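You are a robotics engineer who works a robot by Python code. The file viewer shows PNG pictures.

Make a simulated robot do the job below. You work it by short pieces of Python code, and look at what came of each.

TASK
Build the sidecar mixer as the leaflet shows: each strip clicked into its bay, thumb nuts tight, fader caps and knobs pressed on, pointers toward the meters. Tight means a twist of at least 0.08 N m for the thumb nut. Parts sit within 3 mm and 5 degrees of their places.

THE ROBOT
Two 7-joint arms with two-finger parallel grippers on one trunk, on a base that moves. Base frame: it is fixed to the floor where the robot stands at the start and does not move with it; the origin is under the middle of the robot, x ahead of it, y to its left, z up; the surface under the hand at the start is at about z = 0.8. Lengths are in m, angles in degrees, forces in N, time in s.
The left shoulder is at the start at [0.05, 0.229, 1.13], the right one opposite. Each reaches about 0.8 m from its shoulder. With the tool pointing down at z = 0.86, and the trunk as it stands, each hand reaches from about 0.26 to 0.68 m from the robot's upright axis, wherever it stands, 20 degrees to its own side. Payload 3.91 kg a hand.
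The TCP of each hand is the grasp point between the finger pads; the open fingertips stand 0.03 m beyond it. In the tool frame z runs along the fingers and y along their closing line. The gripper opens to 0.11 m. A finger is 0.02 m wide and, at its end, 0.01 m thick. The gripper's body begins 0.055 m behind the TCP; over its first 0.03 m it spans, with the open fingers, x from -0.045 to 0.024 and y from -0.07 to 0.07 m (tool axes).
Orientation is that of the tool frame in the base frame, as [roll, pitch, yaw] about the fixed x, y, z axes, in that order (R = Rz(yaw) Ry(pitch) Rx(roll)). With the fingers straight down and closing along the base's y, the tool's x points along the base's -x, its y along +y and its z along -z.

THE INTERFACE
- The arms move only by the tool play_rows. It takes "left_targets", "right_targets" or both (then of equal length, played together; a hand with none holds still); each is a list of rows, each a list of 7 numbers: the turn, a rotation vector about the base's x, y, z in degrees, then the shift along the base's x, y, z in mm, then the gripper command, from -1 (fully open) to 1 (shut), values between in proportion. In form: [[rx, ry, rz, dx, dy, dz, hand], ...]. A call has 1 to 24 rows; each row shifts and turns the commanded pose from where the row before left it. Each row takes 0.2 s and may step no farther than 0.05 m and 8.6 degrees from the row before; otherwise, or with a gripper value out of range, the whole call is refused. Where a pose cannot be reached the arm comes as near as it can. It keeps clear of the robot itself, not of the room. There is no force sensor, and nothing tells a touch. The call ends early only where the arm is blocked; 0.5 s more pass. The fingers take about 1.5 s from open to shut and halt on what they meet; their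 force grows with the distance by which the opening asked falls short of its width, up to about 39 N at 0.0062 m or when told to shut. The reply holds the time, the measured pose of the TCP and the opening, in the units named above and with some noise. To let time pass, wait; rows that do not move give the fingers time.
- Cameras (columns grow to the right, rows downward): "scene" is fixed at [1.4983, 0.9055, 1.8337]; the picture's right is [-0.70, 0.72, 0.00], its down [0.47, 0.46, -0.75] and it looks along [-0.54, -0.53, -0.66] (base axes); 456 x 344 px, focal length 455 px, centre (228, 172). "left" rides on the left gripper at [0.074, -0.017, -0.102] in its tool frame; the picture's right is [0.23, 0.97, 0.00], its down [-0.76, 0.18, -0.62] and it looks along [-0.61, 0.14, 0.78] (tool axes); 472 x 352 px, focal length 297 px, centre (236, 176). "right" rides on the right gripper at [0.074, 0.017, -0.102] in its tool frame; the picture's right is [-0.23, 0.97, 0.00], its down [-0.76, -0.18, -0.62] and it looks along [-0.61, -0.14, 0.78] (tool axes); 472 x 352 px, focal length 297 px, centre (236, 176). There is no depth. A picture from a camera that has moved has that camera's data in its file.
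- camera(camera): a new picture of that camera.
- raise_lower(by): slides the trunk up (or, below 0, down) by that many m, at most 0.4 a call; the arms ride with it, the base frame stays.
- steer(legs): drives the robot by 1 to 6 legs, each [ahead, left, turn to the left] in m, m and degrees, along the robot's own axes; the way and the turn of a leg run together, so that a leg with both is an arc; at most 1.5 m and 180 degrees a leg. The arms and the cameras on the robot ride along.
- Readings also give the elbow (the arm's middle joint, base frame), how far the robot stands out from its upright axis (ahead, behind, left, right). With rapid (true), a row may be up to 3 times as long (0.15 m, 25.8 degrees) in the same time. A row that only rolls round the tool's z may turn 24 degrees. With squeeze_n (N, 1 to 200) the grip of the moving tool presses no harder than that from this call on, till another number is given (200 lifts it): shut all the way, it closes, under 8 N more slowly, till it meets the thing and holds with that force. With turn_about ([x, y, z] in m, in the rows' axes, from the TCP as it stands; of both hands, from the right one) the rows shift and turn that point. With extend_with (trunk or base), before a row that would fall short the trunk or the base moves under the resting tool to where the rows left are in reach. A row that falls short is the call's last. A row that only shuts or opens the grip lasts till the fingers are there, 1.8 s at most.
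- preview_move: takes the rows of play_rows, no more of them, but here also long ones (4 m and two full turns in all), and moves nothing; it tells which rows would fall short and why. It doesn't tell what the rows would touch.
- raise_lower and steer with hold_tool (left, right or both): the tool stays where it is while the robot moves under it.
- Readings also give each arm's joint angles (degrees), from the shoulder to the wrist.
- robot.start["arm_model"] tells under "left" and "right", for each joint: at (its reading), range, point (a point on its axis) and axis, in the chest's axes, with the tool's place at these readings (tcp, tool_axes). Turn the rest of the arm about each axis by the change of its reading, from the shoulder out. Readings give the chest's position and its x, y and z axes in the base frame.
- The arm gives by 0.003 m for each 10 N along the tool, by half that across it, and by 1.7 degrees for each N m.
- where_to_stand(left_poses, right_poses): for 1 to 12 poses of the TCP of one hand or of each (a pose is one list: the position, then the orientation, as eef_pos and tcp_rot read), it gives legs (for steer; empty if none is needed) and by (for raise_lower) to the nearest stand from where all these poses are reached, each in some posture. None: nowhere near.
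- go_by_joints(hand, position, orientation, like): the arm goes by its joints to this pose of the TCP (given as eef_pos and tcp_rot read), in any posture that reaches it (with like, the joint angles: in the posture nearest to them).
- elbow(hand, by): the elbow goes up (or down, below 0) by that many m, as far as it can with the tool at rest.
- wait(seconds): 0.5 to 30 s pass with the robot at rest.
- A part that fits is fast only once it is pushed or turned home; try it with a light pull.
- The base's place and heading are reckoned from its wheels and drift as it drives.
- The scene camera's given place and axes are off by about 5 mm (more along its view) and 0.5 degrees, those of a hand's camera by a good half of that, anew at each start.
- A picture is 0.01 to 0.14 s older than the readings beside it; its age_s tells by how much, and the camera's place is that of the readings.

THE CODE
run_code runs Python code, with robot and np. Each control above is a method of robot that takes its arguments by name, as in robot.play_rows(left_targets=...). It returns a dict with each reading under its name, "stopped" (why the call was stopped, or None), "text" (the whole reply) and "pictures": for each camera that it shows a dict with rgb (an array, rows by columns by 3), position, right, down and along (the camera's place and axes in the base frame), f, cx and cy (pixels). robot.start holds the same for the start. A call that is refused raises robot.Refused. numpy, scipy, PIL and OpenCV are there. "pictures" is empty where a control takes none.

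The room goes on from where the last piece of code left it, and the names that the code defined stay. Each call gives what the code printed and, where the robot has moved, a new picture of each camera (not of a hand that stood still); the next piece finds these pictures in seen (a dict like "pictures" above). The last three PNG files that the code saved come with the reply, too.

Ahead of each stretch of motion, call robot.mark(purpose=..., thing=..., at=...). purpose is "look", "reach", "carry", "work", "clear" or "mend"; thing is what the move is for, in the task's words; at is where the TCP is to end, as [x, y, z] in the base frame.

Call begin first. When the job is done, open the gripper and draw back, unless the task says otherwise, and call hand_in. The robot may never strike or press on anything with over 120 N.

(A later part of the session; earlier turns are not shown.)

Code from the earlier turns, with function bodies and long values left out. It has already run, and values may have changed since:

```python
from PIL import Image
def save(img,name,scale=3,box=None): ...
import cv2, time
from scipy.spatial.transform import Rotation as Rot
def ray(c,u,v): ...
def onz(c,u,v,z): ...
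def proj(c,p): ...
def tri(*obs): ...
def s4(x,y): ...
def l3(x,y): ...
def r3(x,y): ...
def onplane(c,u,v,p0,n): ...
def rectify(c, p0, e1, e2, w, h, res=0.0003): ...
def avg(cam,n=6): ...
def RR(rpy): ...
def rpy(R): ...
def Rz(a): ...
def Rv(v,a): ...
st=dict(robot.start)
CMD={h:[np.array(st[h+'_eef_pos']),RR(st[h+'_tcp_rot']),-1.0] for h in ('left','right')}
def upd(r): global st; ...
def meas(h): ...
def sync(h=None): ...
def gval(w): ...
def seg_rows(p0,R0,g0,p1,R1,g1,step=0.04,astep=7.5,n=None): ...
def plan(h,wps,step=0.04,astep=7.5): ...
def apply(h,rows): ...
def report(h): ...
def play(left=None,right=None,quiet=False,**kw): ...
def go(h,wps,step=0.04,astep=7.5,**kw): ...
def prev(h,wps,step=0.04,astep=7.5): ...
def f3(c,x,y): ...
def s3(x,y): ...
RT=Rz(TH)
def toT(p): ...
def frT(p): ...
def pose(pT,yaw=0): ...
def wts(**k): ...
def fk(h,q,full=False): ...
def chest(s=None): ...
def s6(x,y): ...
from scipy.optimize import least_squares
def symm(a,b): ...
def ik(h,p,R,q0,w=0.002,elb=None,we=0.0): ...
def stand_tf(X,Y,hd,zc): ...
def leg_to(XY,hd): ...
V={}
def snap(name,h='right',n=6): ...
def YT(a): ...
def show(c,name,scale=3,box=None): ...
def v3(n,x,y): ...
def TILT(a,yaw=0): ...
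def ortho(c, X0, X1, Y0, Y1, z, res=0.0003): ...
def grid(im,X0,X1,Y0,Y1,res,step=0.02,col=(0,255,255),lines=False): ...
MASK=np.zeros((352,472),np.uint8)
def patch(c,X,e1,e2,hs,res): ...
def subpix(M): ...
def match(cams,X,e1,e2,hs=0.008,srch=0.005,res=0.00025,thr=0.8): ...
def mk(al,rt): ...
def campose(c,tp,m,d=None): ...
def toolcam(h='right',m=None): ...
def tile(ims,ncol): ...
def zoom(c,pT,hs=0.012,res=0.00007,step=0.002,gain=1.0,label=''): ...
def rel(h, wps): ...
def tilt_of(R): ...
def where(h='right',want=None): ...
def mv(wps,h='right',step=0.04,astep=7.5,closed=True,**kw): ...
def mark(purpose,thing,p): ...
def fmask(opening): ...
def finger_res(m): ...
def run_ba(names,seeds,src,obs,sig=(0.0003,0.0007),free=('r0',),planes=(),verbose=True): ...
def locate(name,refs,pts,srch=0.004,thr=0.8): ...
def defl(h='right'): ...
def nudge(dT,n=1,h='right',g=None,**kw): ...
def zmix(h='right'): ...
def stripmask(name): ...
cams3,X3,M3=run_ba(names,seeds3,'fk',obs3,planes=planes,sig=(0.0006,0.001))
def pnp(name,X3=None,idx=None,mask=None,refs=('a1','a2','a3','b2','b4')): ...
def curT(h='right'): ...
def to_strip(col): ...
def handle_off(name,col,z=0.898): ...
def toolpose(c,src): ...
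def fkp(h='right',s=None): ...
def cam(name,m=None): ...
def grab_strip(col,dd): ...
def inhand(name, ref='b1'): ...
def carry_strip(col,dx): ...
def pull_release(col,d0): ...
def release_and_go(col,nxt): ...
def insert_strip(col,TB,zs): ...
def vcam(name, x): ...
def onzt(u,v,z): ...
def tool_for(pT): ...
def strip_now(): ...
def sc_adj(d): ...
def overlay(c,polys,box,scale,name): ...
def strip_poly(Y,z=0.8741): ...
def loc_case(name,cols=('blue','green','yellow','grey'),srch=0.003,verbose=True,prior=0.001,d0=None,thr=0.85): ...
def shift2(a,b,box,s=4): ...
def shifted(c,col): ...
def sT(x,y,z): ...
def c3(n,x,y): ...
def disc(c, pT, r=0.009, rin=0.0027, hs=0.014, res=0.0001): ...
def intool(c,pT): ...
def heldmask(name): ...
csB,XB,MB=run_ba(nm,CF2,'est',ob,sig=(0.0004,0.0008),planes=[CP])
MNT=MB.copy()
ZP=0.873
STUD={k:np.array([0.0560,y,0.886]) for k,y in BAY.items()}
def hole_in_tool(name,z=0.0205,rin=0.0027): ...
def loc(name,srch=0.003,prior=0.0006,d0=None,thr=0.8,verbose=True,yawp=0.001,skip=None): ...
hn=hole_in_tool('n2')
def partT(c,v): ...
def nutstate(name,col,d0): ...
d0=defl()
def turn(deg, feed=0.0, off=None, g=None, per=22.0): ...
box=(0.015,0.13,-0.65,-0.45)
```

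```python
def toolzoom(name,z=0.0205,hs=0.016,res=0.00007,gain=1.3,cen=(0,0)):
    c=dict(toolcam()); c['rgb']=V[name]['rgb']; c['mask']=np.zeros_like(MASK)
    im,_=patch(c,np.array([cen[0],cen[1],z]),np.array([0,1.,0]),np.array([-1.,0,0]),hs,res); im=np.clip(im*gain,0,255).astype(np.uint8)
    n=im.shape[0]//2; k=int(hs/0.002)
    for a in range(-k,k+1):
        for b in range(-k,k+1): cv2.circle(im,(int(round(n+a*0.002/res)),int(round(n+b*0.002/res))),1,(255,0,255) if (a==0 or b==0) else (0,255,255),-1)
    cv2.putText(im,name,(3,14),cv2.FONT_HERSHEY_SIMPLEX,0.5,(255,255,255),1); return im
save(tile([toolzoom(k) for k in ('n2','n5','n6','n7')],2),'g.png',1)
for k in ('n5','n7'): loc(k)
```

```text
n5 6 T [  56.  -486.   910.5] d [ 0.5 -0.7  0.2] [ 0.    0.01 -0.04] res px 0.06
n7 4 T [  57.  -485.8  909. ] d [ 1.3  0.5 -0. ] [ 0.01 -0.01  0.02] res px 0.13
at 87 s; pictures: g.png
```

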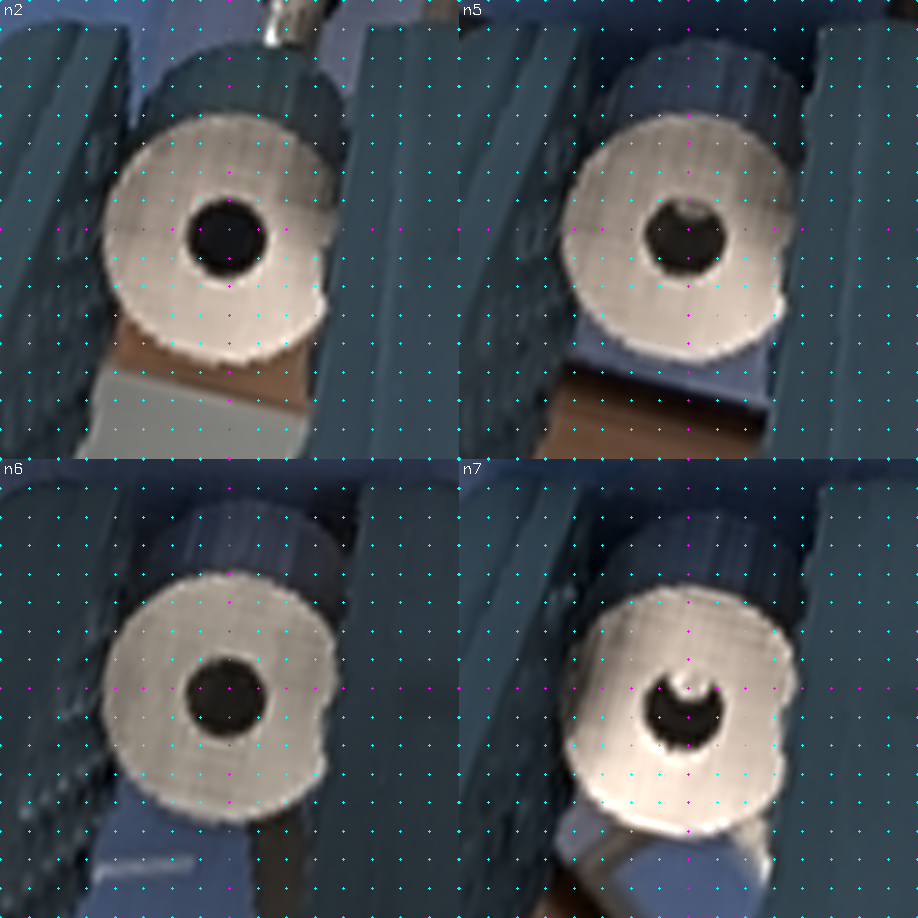

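```python
c6=campose(V['n6'],toolpose(V['n6'],'est'),MNT,np.r_[RT@[-0.0013,0.0014,0],0,0,0])
ims=[]
for z in (0.874,0.878):
    for k,c_ in (('n1',csB['n1']),('n2',csB['n2']),('n6',c6),('a2',cams3['a2'])):
        ims.append(zoom(c_,(0.10 if k!='n6' else 0.06,-0.455,z),hs=0.014,res=0.00008,gain=1.6,label=k))
save(tile(ims,4),'g.png',1)
```

```text
at 87 s; pictures: g.png
```

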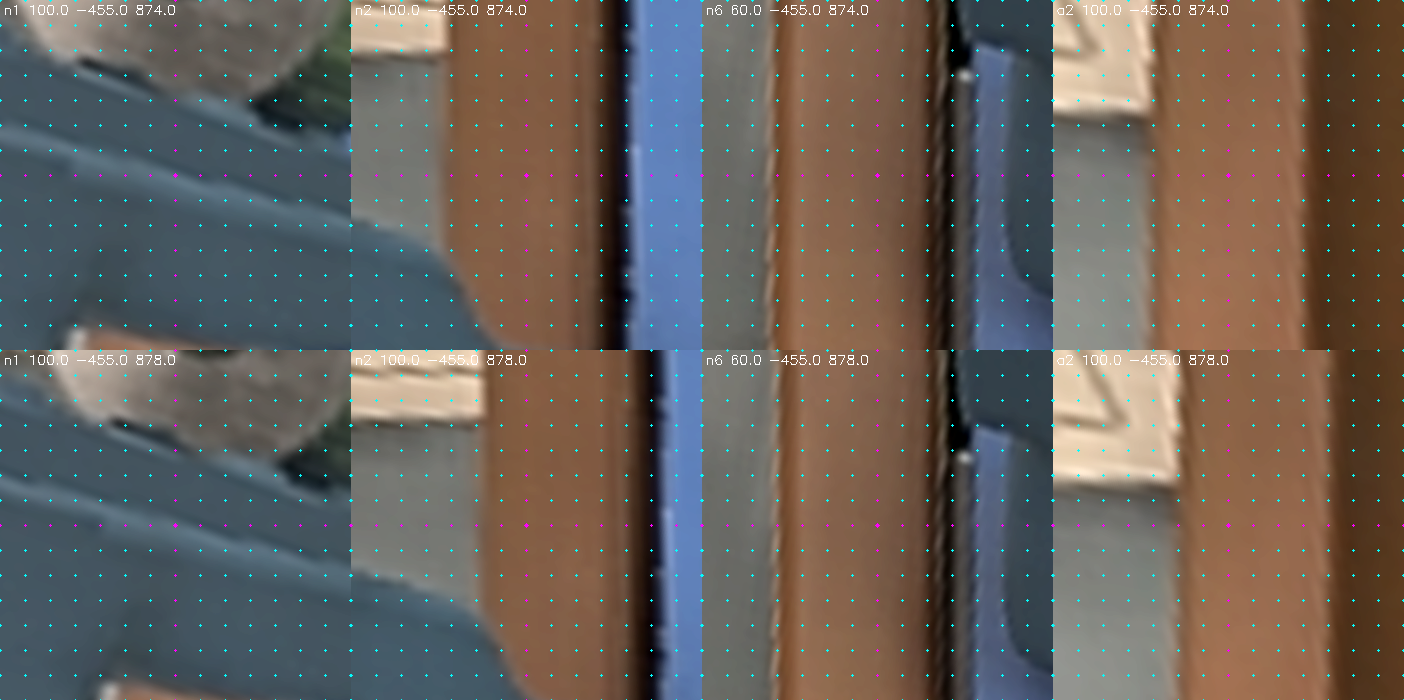

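```python
def circ_fit(c,pT,r,hs=0.014,res=0.0001,srch=0.003,sign=1,msk=None):
    # centre of a bright disc of radius r on the plane z (robust to partial cover)
    X_,Y_,z=pT; im=ortho(c,X_-hs,X_+hs,Y_-hs,Y_+hs,z,res).astype(np.float32); g=cv2.GaussianBlur(np.sqrt(im.max(2)+5),(0,0),2)
    from scipy.ndimage import map_coordinates
    th=np.linspace(0,2*np.pi,120,endpoint=False); cx=cy=hs/res; rr=r/res
    for it,sr in enumerate((srch,0.0012,0.0008)):
        t=np.arange(-sr/res,sr/res+1,0.5); pts=[];ws=[]
        for a in th:
            pr=map_coordinates(g,[cy+(rr+t)*np.sin(a),cx+(rr+t)*np.cos(a)],order=1,mode='nearest'); dg=-sign*np.gradient(pr); k=np.argmax(dg)
            if 0<k<len(t)-1: pts.append([cx+(rr+t[k])*np.cos(a),cy+(rr+t[k])*np.sin(a)]); ws.append(dg[k])
        pts=np.array(pts); ws=np.sqrt(np.clip(np.array(ws)/np.percentile(ws,70),0,1))
        f=lambda v: np.r_[ws*(np.hypot(pts[:,0]-v[0],pts[:,1]-v[1])-v[2]),(v[2]-r/res)*1.5]
        s=least_squares(f,[cx,cy,r/res],loss='cauchy',f_scale=1.0); cx,cy,rr=s.x
    return np.array([X_+hs-cy*res,Y_+hs-cx*res,z]),rr*res,np.mean(np.abs(s.fun[:-1])<1.5)
def nut_top(name,col,zg,c=None):
    c=c or loc(name,verbose=False); q,r_,inl=circ_fit(c,(STUD[col][0],STUD[col][1],zg),0.0086)
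    o,d=ray(c,*proj(c,frT(q))); ax=frT(STUD[col]); t=((ax-o)[:2]@d[:2])/(d[:2]@d[:2]); p=o+t*d
    print(name,'n',c['n'],'nut top z %.1f'%(p[2]*1000),'side %.1f'%(np.linalg.norm((p-ax)[:2])*1000),'r %.2f inl %.2f'%(r_*1000,inl)); return p[2]
for k in ('n5','n7'): nut_top(k,'blue',0.889)
AX=frT((0.0542,-0.48645,0))
def regrip_turn(deg,ztcp,feed,pre=0.0012,name=None,col='blue',back=None):
    p=CMD['right'][0]
    # ease off and open
    go('right',[dict(p=np.r_[AX[:2],max(p[2],ztcp)],n=1,g=gval(0.0245)),dict(n=1)],quiet=True)
    turn(-(back or deg),CMD['right'][0][2]-ztcp,None,per=23.5)
    if name: snap(name+'a'); V[name+'a']['mask']=heldmask(name+'a')
    go('right',[dict(g=1.0,n=1)],quiet=True,squeeze_n=15)
    if name: snap(name+'b'); V[name+'b']['mask']=heldmask(name+'b')
    turn(deg,feed,None,per=23.5)
    if name: snap(name+'c'); V[name+'c']['mask']=heldmask(name+'c')
print(toT(CMD['right'][0]),d0)
regrip_turn(325,0.9065,0.0015,name='n8'); where()
for k in ('n8a','n8b','n8c'): nut_top(k,'blue',0.889)
save(tile([toolzoom(k) for k in ('n7','n8a','n8b','n8c')],2),'g.png',1)
```

```text
n5 n 6 nut top z 889.5 side 0.1 r 8.70 inl 0.93
n7 n 4 nut top z 888.9 side 0.3 r 8.71 inl 0.79
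[ 0.0547 -0.4871  0.9068] [ 0.0012  0.0016 -0.0001]
T mm [  54.4 -485.6  906.4] yaw 142.93 tiltY -0.13 tiltX -0.28 open 16.4 q [  65   44  -72  130 -103  102  164] t 95.0 
n8a n 5 nut top z 888.7 side 0.1 r 8.68 inl 0.99
n8b n 5 nut top z 888.9 side 0.1 r 8.66 inl 0.86
n8c n 4 nut top z 888.1 side 0.2 r 8.59 inl 0.82
at 95 s; pictures: scene, g.png
```

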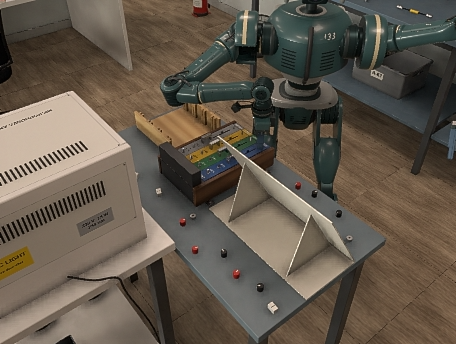

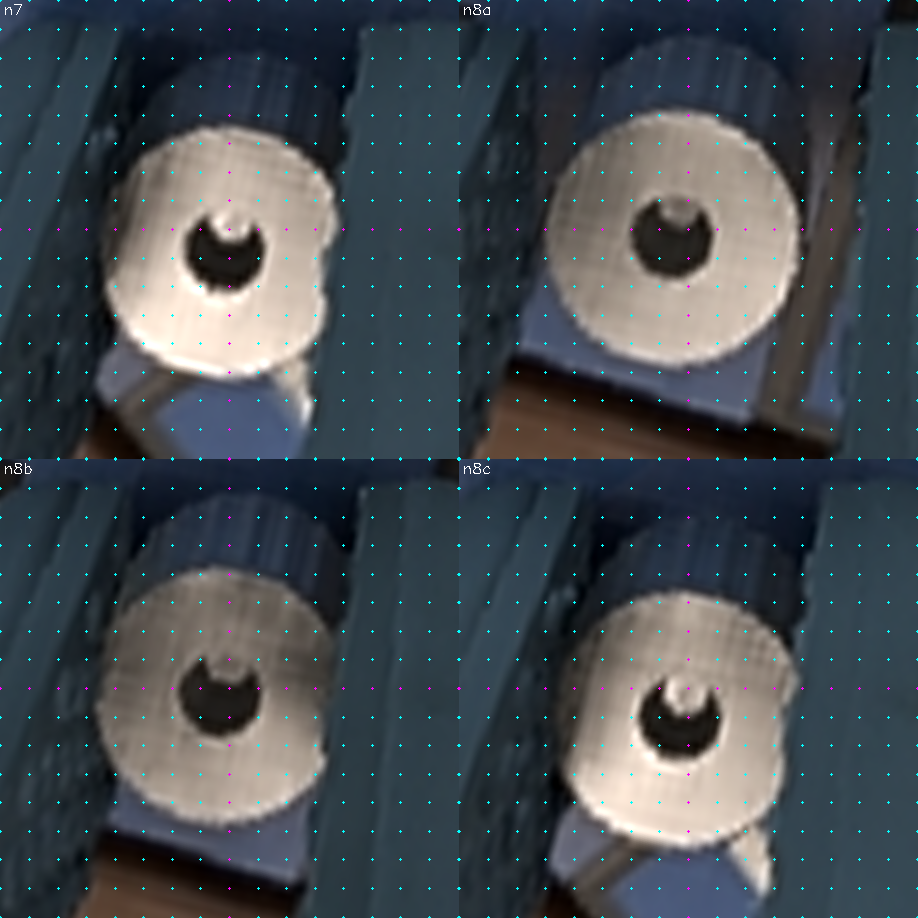

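```python
AX=frT((0.0550,-0.4865,0))
def twist(): return np.degrees((Rot.from_matrix(fkp()[1]@CMD['right'][1].T).as_rotvec())[2])
zs_=[0.8881]
for i in range(4):
    k='n9_%d'%i; regrip_turn(325,0.9062,0.0008,name=k); tw=twist()
    za=nut_top(k+'a','blue',zs_[-1]); zc=nut_top(k+'c','blue',zs_[-1]-0.0007); zs_.append(zc); print('   twist lag %.2f'%tw,st['stopped'],st['right_joint angles'][6])
    if st['stopped'] or za-zc<0.0001: break
save(tile([toolzoom('n9_%d'%j+s_,res=0.0001) for s_ in 'ac' for j in range(i+1)],i+1),'g.png',1)
```

```text
n9_0a n 5 nut top z 888.3 side 0.2 r 8.70 inl 0.98
n9_0c n 4 nut top z 887.5 side 0.2 r 8.70 inl 0.82
   twist lag -0.34 None 164.8
n9_1a n 5 nut top z 887.5 side 0.1 r 8.70 inl 0.99
n9_1c n 4 nut top z 886.7 side 0.2 r 8.68 inl 0.84
   twist lag -0.47 None 165.1
n9_2a n 5 nut top z 886.6 side 0.1 r 8.70 inl 0.97
n9_2c n 4 nut top z 886.3 side 0.1 r 8.72 inl 0.82
   twist lag -0.06 None 164.6
n9_3a n 5 nut top z 886.3 side 0.1 r 8.72 inl 0.97
n9_3c n 4 nut top z 886.4 side 0.2 r 8.74 inl 0.75
   twist lag -0.05 None 164.3
at 128 s; pictures: scene, g.png
```

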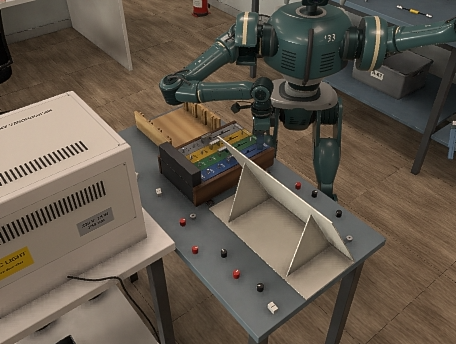

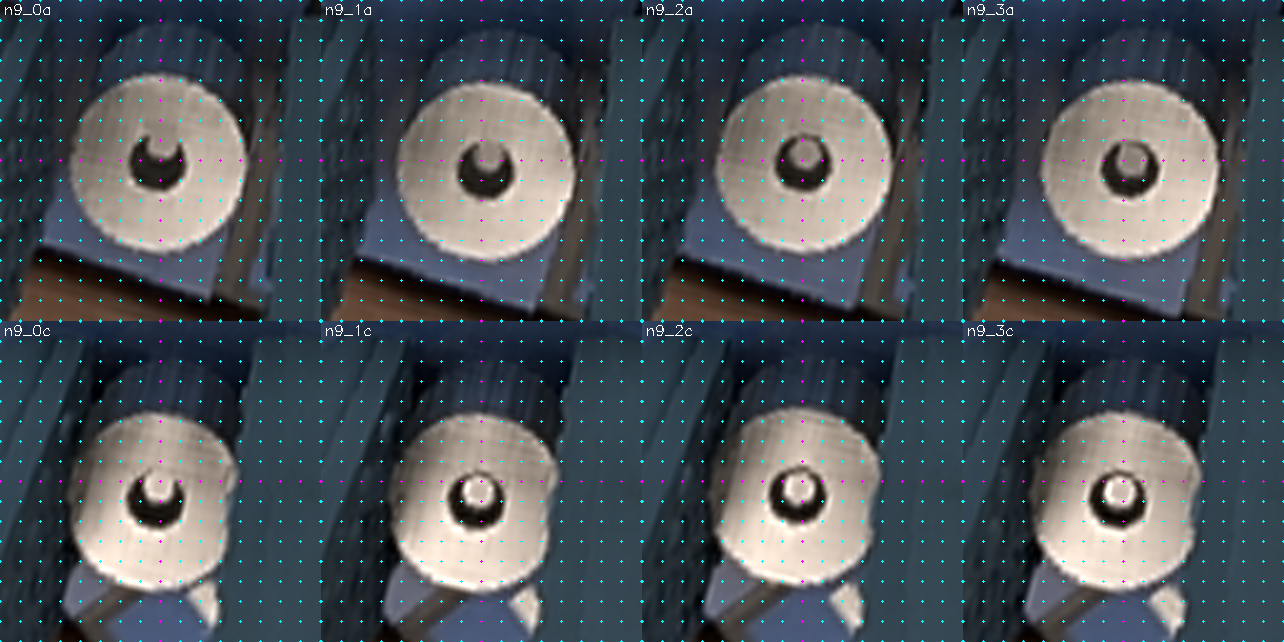

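```python
def release(thing,w=0.028,up=0.03):
    mark('clear',thing,frT(curT()+[0,0,up]))
    go('right',[dict(g=gval(w),n=1)],quiet=True)
def roll_move(wps,per=22.0,step=0.045):
    # waypoints: (place in the table frame, turn to the left in degrees, grip or None); the turn is a pure roll
    p,R,g=CMD['right']; dp=p-fkp()[0]; rows=[]; ax=R[:,2]
    for pT,a,gg in wps:
        p1=frT(pT)+dp; g=g if gg is None else gg
        n=int(max(1,np.ceil(abs(a)/per),np.ceil(np.linalg.norm(p1-p)/step)))
        rows+=[[*map(float,-ax*a/n),*map(float,(p1-p)*1000/n),g]]*n; p=p1
    return rows
release('thumb nut',0.030)
NG=np.array([0.3859,-0.4166,0.8335])
mark('reach','thumb nut',frT(NG))
p=curT()
rows=roll_move([(p+[0,0,0.012],0,None),(p+[0.01,-0.005,0.045],110,None),((0.11,-0.52,0.975),95,gval(0.034))])
try: play(right=rows,quiet=True)
except robot.Refused as e: print('refused',e)
where(); snap('o0'); show(V['o0'],'g.png')
```

```text
refused row 2 steps farther than a row can; nothing moved
T mm [  56.7 -483.6  905.1] yaw 142.80 tiltY -0.12 tiltX 0.33 open 29.7 q [  68   44  -73  130 -102  100  164] t 128.3
at 128 s; pictures: scene, right, g.png
```

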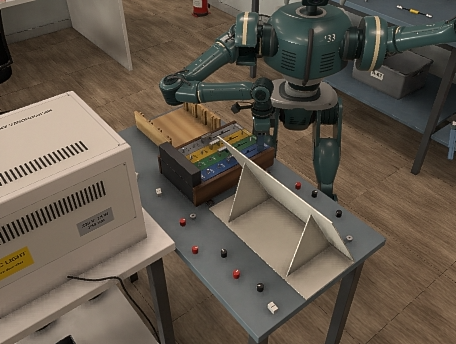

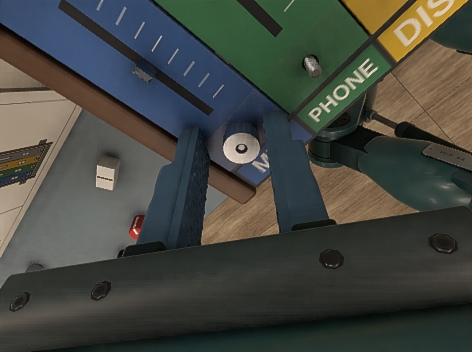

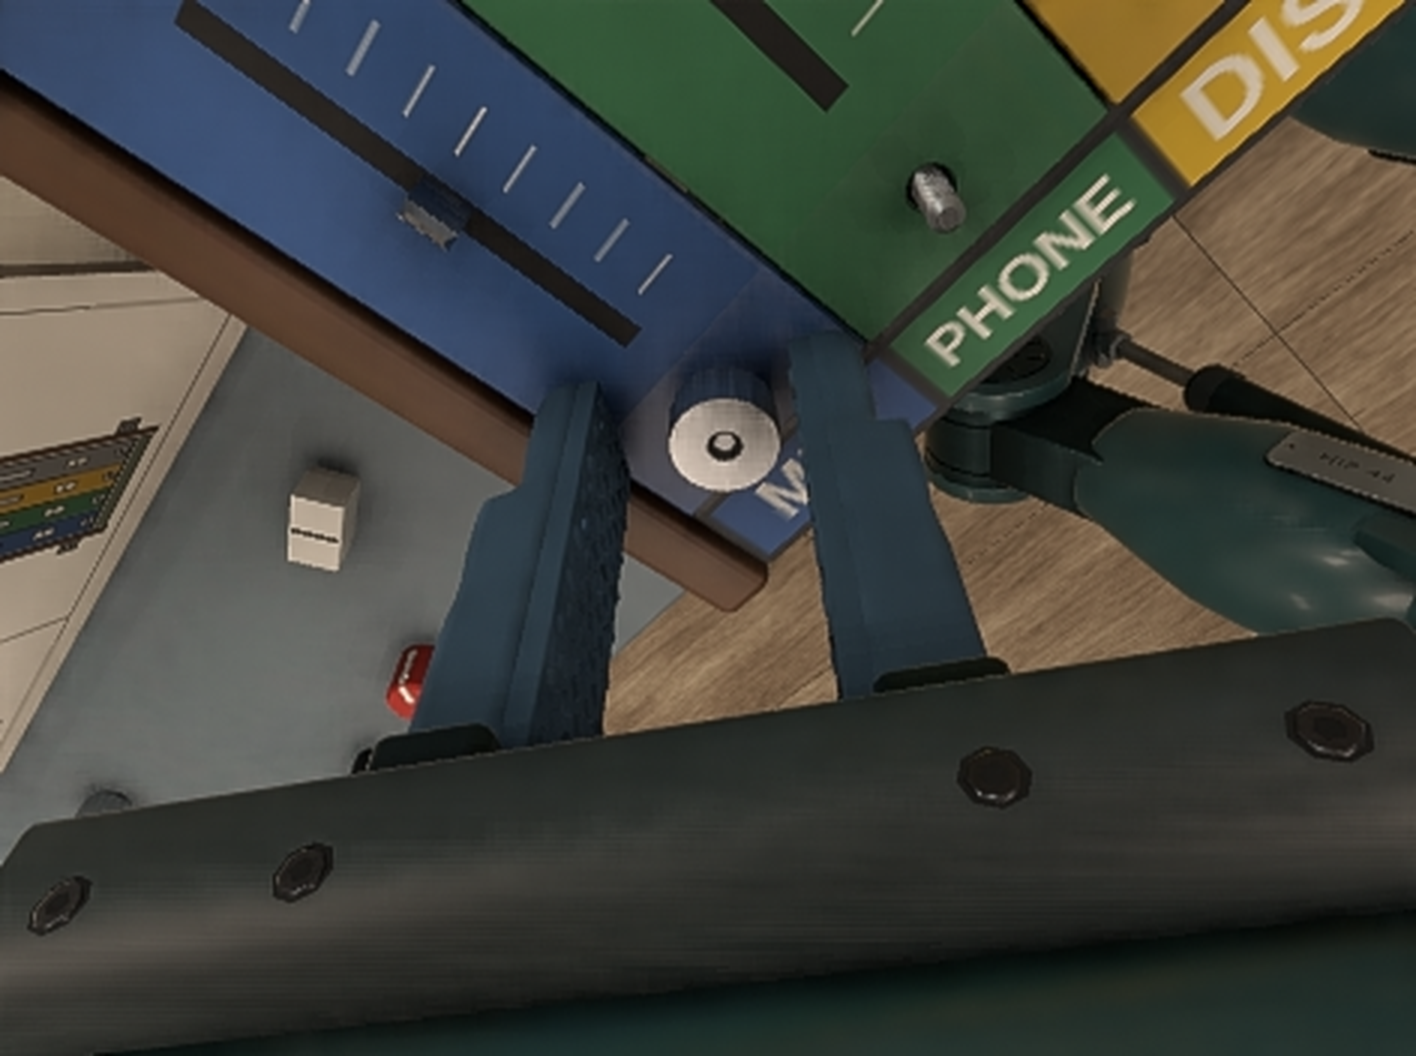

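```python
rows=roll_move([(p+[0,0,0.012],0,None),(p+[0.01,-0.005,0.045],110,None),((0.11,-0.52,0.975),95,gval(0.034))],per=20)
play(right=rows,quiet=True,rapid=True)
where(); snap('o1'); show(V['o1'],'g.png')
w=[dict(p=frT((0.30,-0.525,0.985)),R=YT(5)),dict(p=frT((0.42,-0.50,0.975)),R=YT(12)),dict(p=frT((0.425,-0.43,0.92))),dict(p=frT(NG+[0.012,0,0.045]),step=0.025),dict(p=frT(NG+[0,0,0.022]),step=0.014)]
prev('right',rel('right',w+[dict(p=frT(NG))]))
```

```text
T mm [ 110.1 -521.3  973.9] yaw -11.87 tiltY 0.16 tiltX -0.02 open 33.4 q [ 78  56 -68 130 -87 104 -50] t 131.3 
18 every row is in reach
at 131 s; pictures: scene, right, g.png
```

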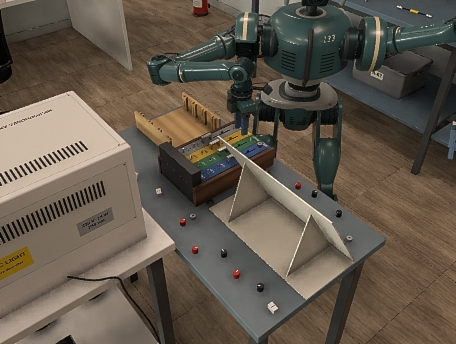

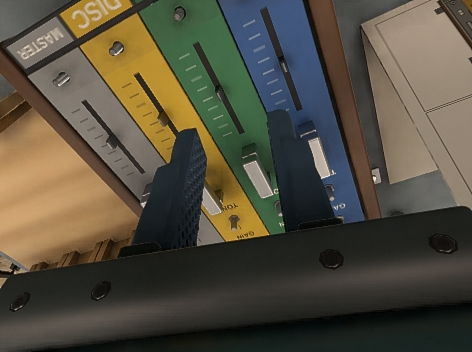

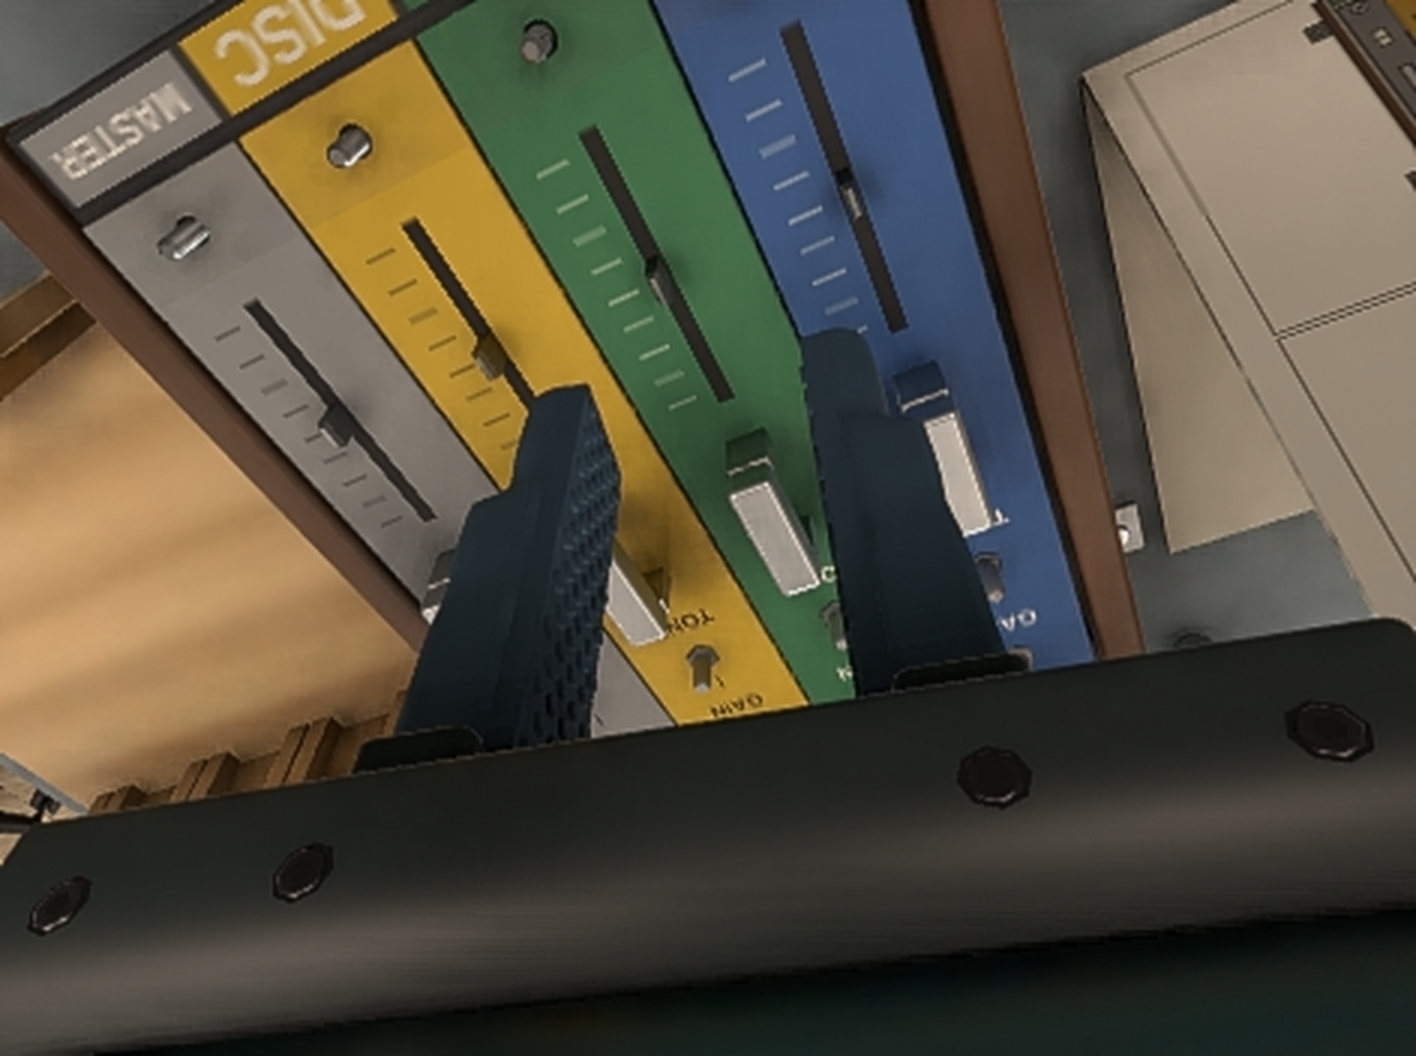

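```python
# leaflet as a cloud of points in the table frame (sheet and two gussets)
_s=np.linspace(0,1,40)
LEAF=np.array([[0.133+0.155*a,-0.418+0.416*b,0.803+0.262*a] for a in _s for b in np.linspace(0,1,60)])
for yg in (-0.333,-0.081):
    LEAF=np.r_[LEAF,[[0.32+(0.255-0.32)*a,yg,0.803+0.205*a] for a in _s]]
def segd(Pn,a,b):
    ab=b-a; t=np.clip((Pn-a)@ab/(ab@ab),0,1); return np.linalg.norm(Pn-a-t[:,None]*ab,axis=1).min()
def boxd(Q,lo,hi): return np.linalg.norm(np.maximum(0,np.maximum(np.array(lo)-Q,Q-np.array(hi))),axis=1).min()
BRIDGE=np.array([[x,y,z] for x in(0.318,0.335,0.355) for y in np.linspace(-0.65,-0.46,20) for z in (0.88,0.905,0.928)])
def hand_clear(pT,Rt,cloud):
    Q=(cloud-pT)@Rt
    return dict(body=boxd(Q,(-0.024,-0.064,-0.10),(0.024,0.064,-0.055)),motor=boxd(Q,(-0.046,-0.025,-0.10),(0,0.025,-0.058)),cam=boxd(Q,(0.03,0.0,-0.14),(0.105,0.037,-0.09)),wrist=segd(Q,np.array([0,0,-0.1]),np.array([0,0,-0.19]))-0.042,fing=boxd(Q,(-0.012,-0.04,-0.055),(0.012,0.04,0.03)))
def clear_q(q,cT,RcT,h='right'):
    p,R,pts=fk(h,q,True); W=lambda v: RcT@v+cT
    o={k:round(v*1000) for k,v in hand_clear(W(p),RcT@R,LEAF).items()}
    o['fore']=round((segd(LEAF,W(pts[3]),W(pts[5]))-0.036)*1000); o['upper']=round((segd(LEAF,W(pts[1]),W(pts[3]))-0.05)*1000)
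    o['bridge']=round(min(hand_clear(W(p),RcT@R,BRIDGE).values())*1000)
    return o,W(pts[3])
def chestT():
    cp,cR=chest(); return toT(cp),RT.T@cR
def clear_now():
    o,e=clear_q(st['right_joint angles'],*chestT()); print('clear mm',o,'elbow',np.round(e,3)); return o
def clear_path(wps):
    cT,RcT=chestT(); q=np.array(st['right_joint angles'],float)
    for w_ in wps:
        if w_.get('R') is not None: Rw=w_['R']
        q,e=ik('right',RcT.T@(toT(w_['p'])-cT),RcT.T@RT.T@Rw,q); o,el=clear_q(q,cT,RcT); print(np.round(toT(w_['p']),3),np.round(q).astype(int),round(e,2),o,np.round(el,2))
mv(w[:3]); clear_now(); snap('o2')
clear_path([dict(x,R=YT(12)) for x in w[3:]]+[dict(p=frT(NG),R=YT(12))])
show(V['o2'],'g.png')
```

```text
T mm [ 425.4 -429.7  922.6] yaw 11.89 tiltY -0.25 tiltX -0.14 open 33.4 q [  83   30  -72   35 -106   94 -143] t 134.2 err [0.4 0.3 2.6] 
clear mm {'body': 109, 'motor': 138, 'cam': 26, 'wrist': 95, 'fing': 124, 'fore': 78, 'upper': 191, 'bridge': 62} elbow [ 0.214 -0.644  1.099]
[ 0.398 -0.417  0.879] [  78   31  -72   43 -106   90 -136] 0.0 {'body': 83, 'motor': 125, 'cam': 23, 'wrist': 68, 'fing': 83, 'fore': 50, 'upper': 196, 'bridge': 28} [ 0.21 -0.65  1.07]
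[ 0.386 -0.417  0.856] [  75   32  -72   47 -106   88 -133] 0.0 {'body': 66, 'motor': 109, 'cam': 25, 'wrist': 58, 'fing': 69, 'fore': 45, 'upper': 202, 'bridge': 15} [ 0.21 -0.66  1.06]
[ 0.386 -0.417  0.834] [  73   31  -73   45 -106   86 -134] 0.0 {'body': 60, 'motor': 103, 'cam': 36, 'wrist': 64, 'fing': 66, 'fore': 50, 'upper': 198, 'bridge': 12} [ 0.21 -0.66  1.05]
at 134 s; pictures: scene, right, g.png
```

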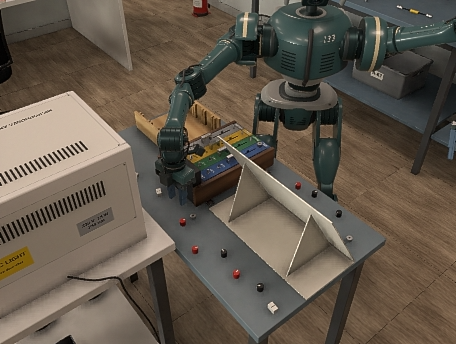

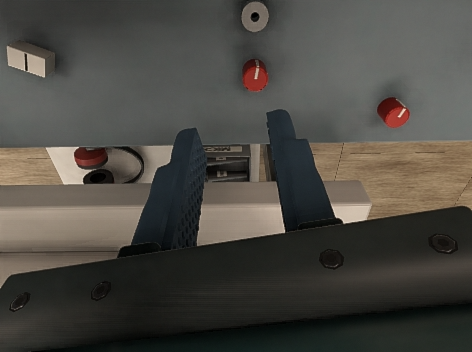

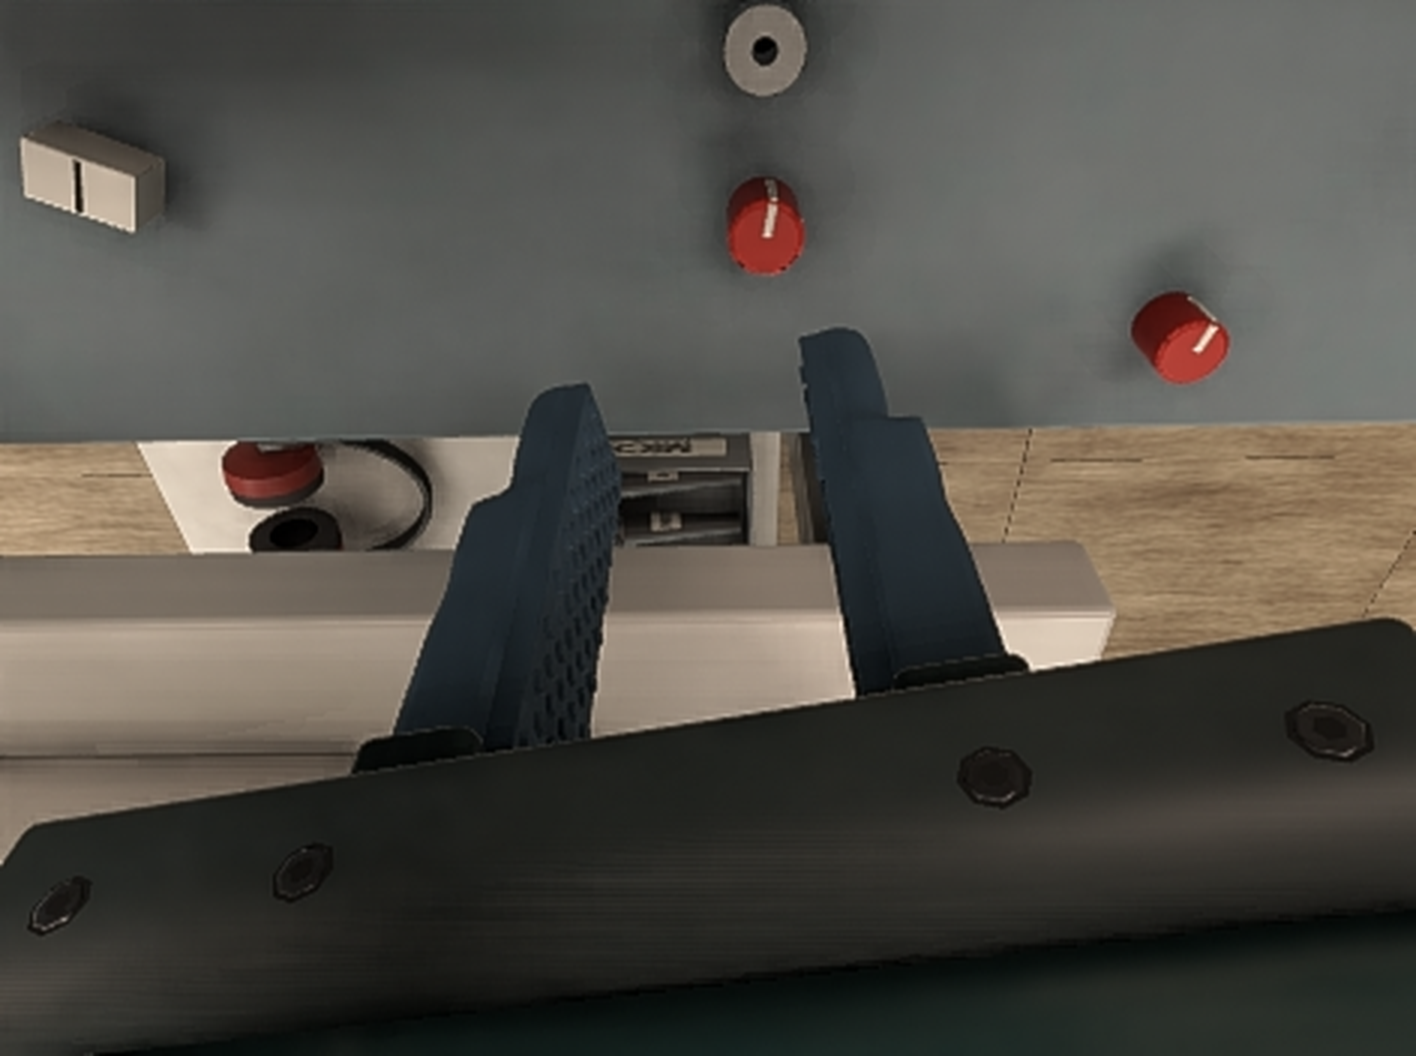

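```python
q,v=disc(cam('o2'),(0.3859,-0.4166,0.812),hs=0.009); print(q,v)
NG=np.r_[q[:2],0.8335]
mv([dict(p=frT(NG+[0.012,0,0.045]),R=YT(14),step=0.025),dict(p=frT(NG+[0,0,0.018]),step=0.012)]); clear_now(); snap('o3')
q3,v=disc(cam('o3'),q); print(q3,v, circ_fit(cam('o3'),q3,0.0087))
p,e=tri((cam('o2'),*proj(cam('o2'),frT(q))),(cam('o3'),*proj(cam('o3'),frT(q3))),(cam('m1'),1279/3,79/3)); print(toT(p),e)
show(V['o3'],'g.png')
```

```text
[ 0.3867 -0.4164  0.812 ] 0.9830868244171143
T mm [ 386.  -415.4  849.6] yaw 14.00 tiltY -0.13 tiltX 0.05 open 33.4 q [  74   32  -73   47 -106   87 -135] t 135.7 err [-0.7  1.  -1.9] 
clear mm {'body': 62, 'motor': 106, 'cam': 27, 'wrist': 58, 'fing': 67, 'fore': 45, 'upper': 202, 'bridge': 15} elbow [ 0.213 -0.662  1.058]
[ 0.3869 -0.4159  0.812 ] 0.9861865639686584 (array([ 0.3869, -0.4159,  0.812 ]), np.float64(0.00868964832420654), np.float64(0.9833333333333333))
[ 0.386  -0.4163  0.8123] [array([ 0.2, -1.2]), array([-0.7, -1.1]), array([0.1, 1.6])]
at 136 s; pictures: scene, right, g.png
```

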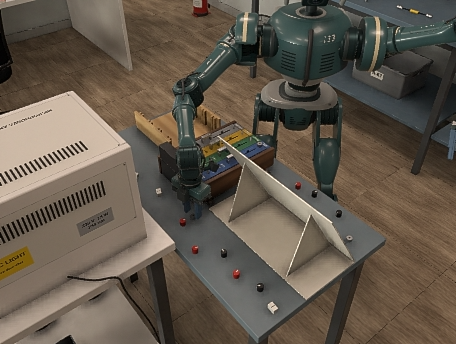

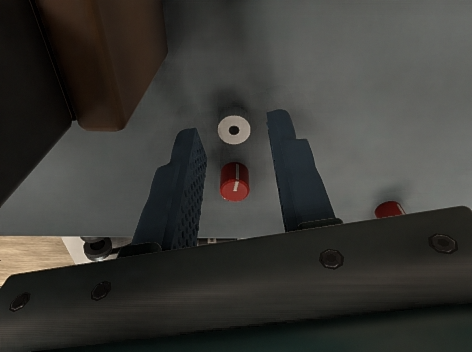

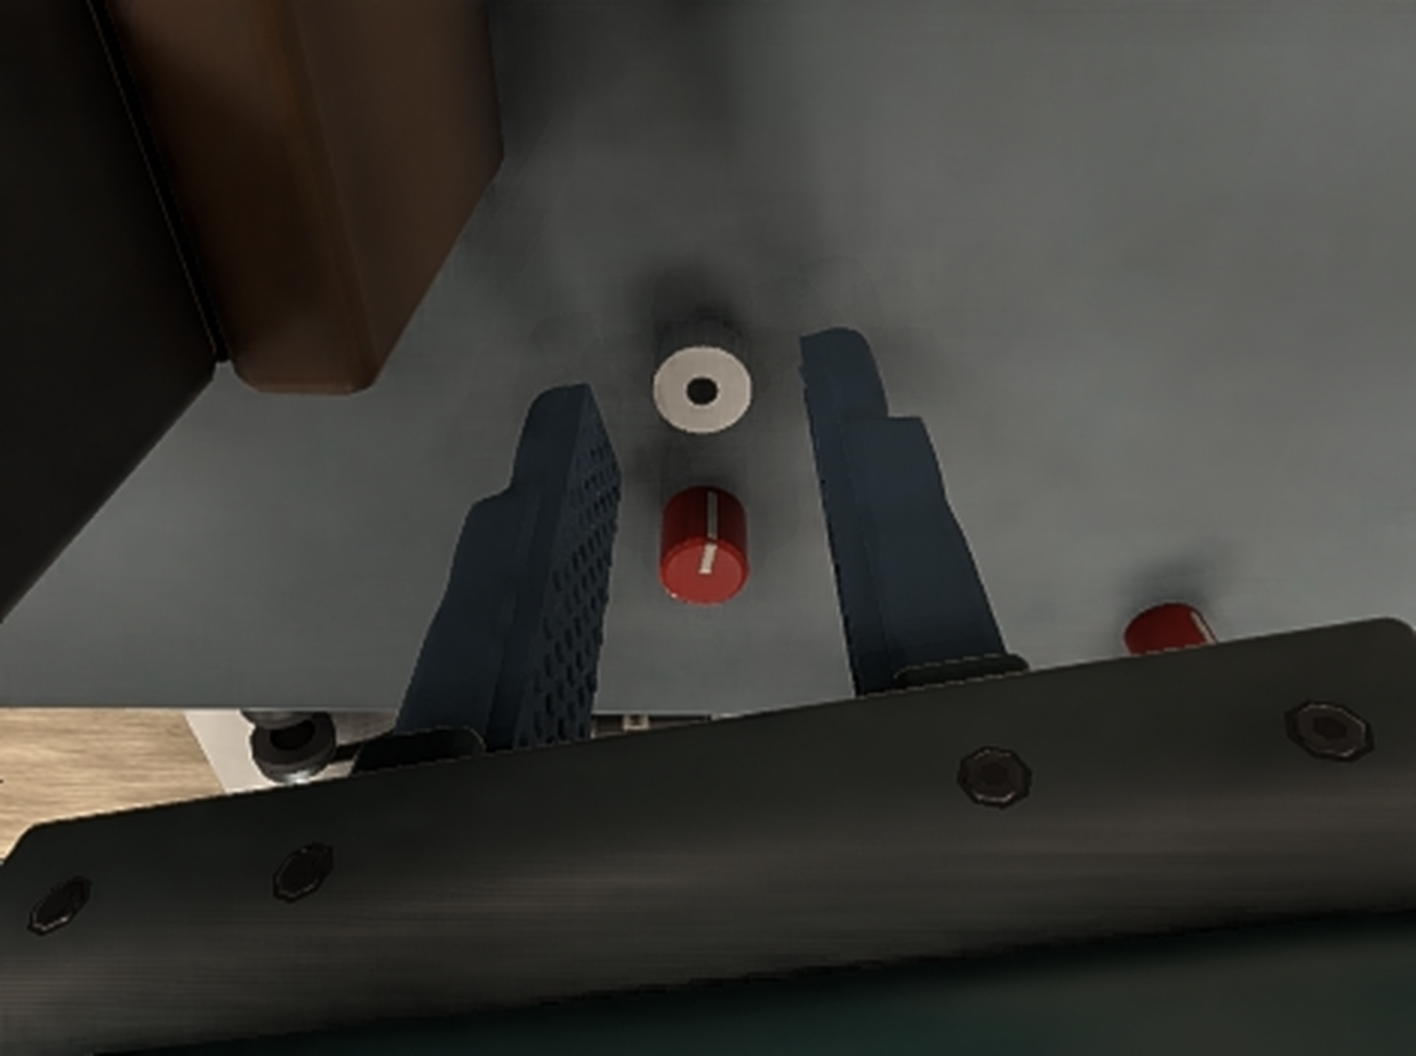

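```python
NG=np.r_[q3[:2],0.833]
mv([dict(p=frT(NG),R=YT(14),step=0.008)])
go('right',[dict(g=1.0,n=1)],quiet=True,squeeze_n=15); where(); snap('o4'); zt=curT()[2]-0.812
hn=hole_in_tool('o4',zt); print(hn*1000)
sT_=STUD['green']; mark('carry','thumb nut',frT(sT_+[0,0,0.025]))
w=[dict(p=frT(NG+[0,0,0.022]),step=0.014),dict(p=frT(NG+[0.014,0,0.045]),step=0.03),dict(p=frT((0.425,-0.43,0.92))),dict(p=frT((0.42,-0.50,0.975)),R=YT(22)),dict(p=frT((0.28,-0.535,0.985)),R=YT(50),astep=8.4),dict(p=frT((0.10,-0.535,0.96)),R=YT(90),astep=8.4),dict(p=frT(sT_+[0,0,0.046]),R=YT(102),astep=8,step=0.025)]
prev('right',rel('right',w))
if 0.015<st['right_opening']<0.018:
    mv(w); snap('o5'); V['o5']['mask']=heldmask('o5'); show(V['o5'],'g.png')
```

```text
T mm [ 386.6 -416.5  831.1] yaw 14.11 tiltY -0.04 tiltX -0.03 open 33.4 q [  73   32  -73   45 -106   85 -136] t 136.8 err [-0.3 -0.6 -1.9] 
T mm [ 386.8 -416.6  831.2] yaw 14.07 tiltY -0.09 tiltX -0.06 open 16.4 q [  73   32  -73   45 -106   85 -136] t 138.1 
[ 0.7568 -0.0504 19.1896]
20 every row is in reach
T mm [  55.5 -530.3  935. ] yaw 102.01 tiltY 0.41 tiltX 0.44 open 16.1 q [  72   54  -72  139  -95   99 -153] t 142.7 err [-0.5  1.1  3. ]
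at 143 s; pictures: scene, right, g.png
```

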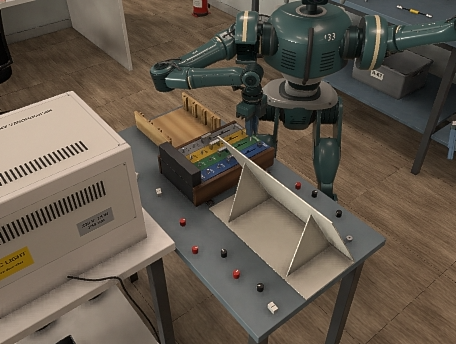

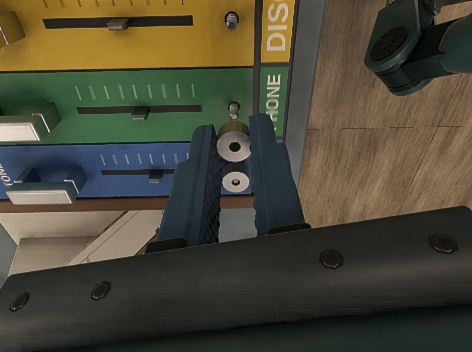

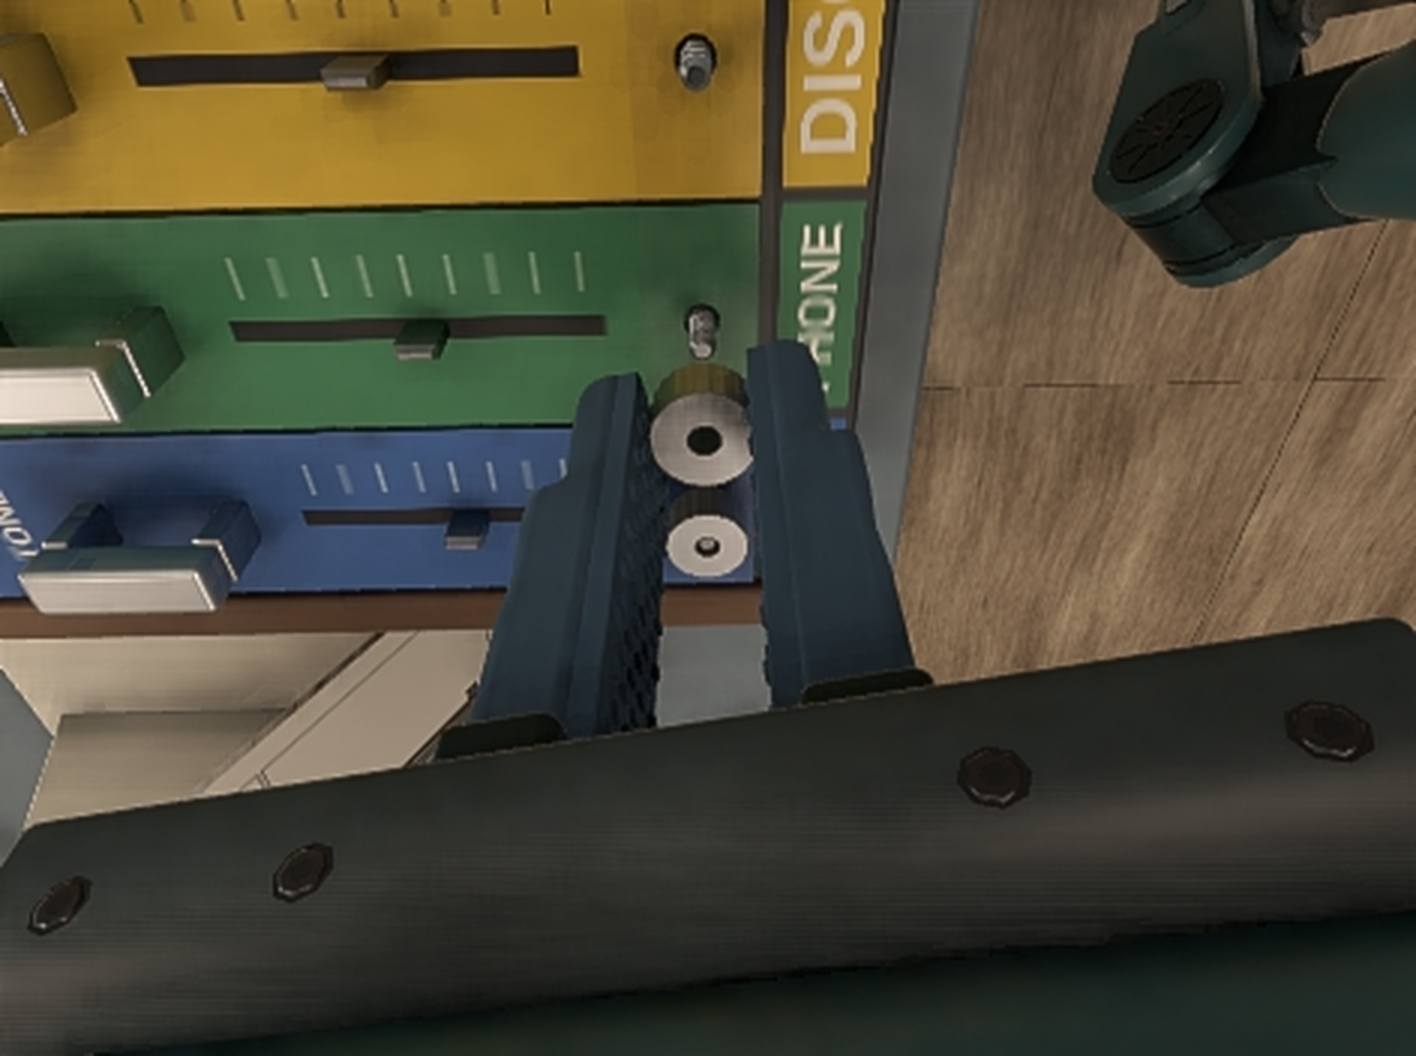

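```python
c=loc('o5'); nut_top('o5','blue',0.8863,c)
def ring(pT,r,n=60): return [frT((pT[0]+r*np.cos(a),pT[1]+r*np.sin(a),pT[2])) for a in np.linspace(0,2*np.pi,n)]
def over(c,polys,box,scale,gain=1.0,dots=True):
    im=np.array(Image.fromarray(np.clip(c['rgb']*float(gain),0,255).astype(np.uint8)).crop(box).resize(((box[2]-box[0])*scale,(box[3]-box[1])*scale),Image.BICUBIC))
    for pl,col in polys:
        for u in (proj(c,np.array(pl))-box[:2])*scale: cv2.circle(im,tuple(np.round(u).astype(int)),1,col,-1)
    return im
s_=STUD['blue']
save(np.hstack([over(c,[],(212,150,260,200),14,2.5),over(c,[(ring((s_[0],s_[1],0.8863),0.0087),(255,0,255)),(ring((s_[0],s_[1],0.873),0.0087),(0,255,255)),(ring((s_[0],s_[1],0.876),0.0087),(255,255,0))],(212,150,260,200),14,2.5)]),'g.png',1)
print(hole_in_tool('o5',zt)*1000)
save(tile([toolzoom('o5',zt),toolzoom('o4',zt,gain=2.5)],2),'h.png',1)
```

```text
o5 7 T [  55.7 -531.2  935. ] d [ 0.2 -0.9  0. ] [0. 0. 0.] res px 0.14
o5 n 7 nut top z 886.1 side 0.1 r 8.78 inl 0.88
[ 0.7276 -0.0464 19.1896]
at 143 s; pictures: g.png, h.png
```

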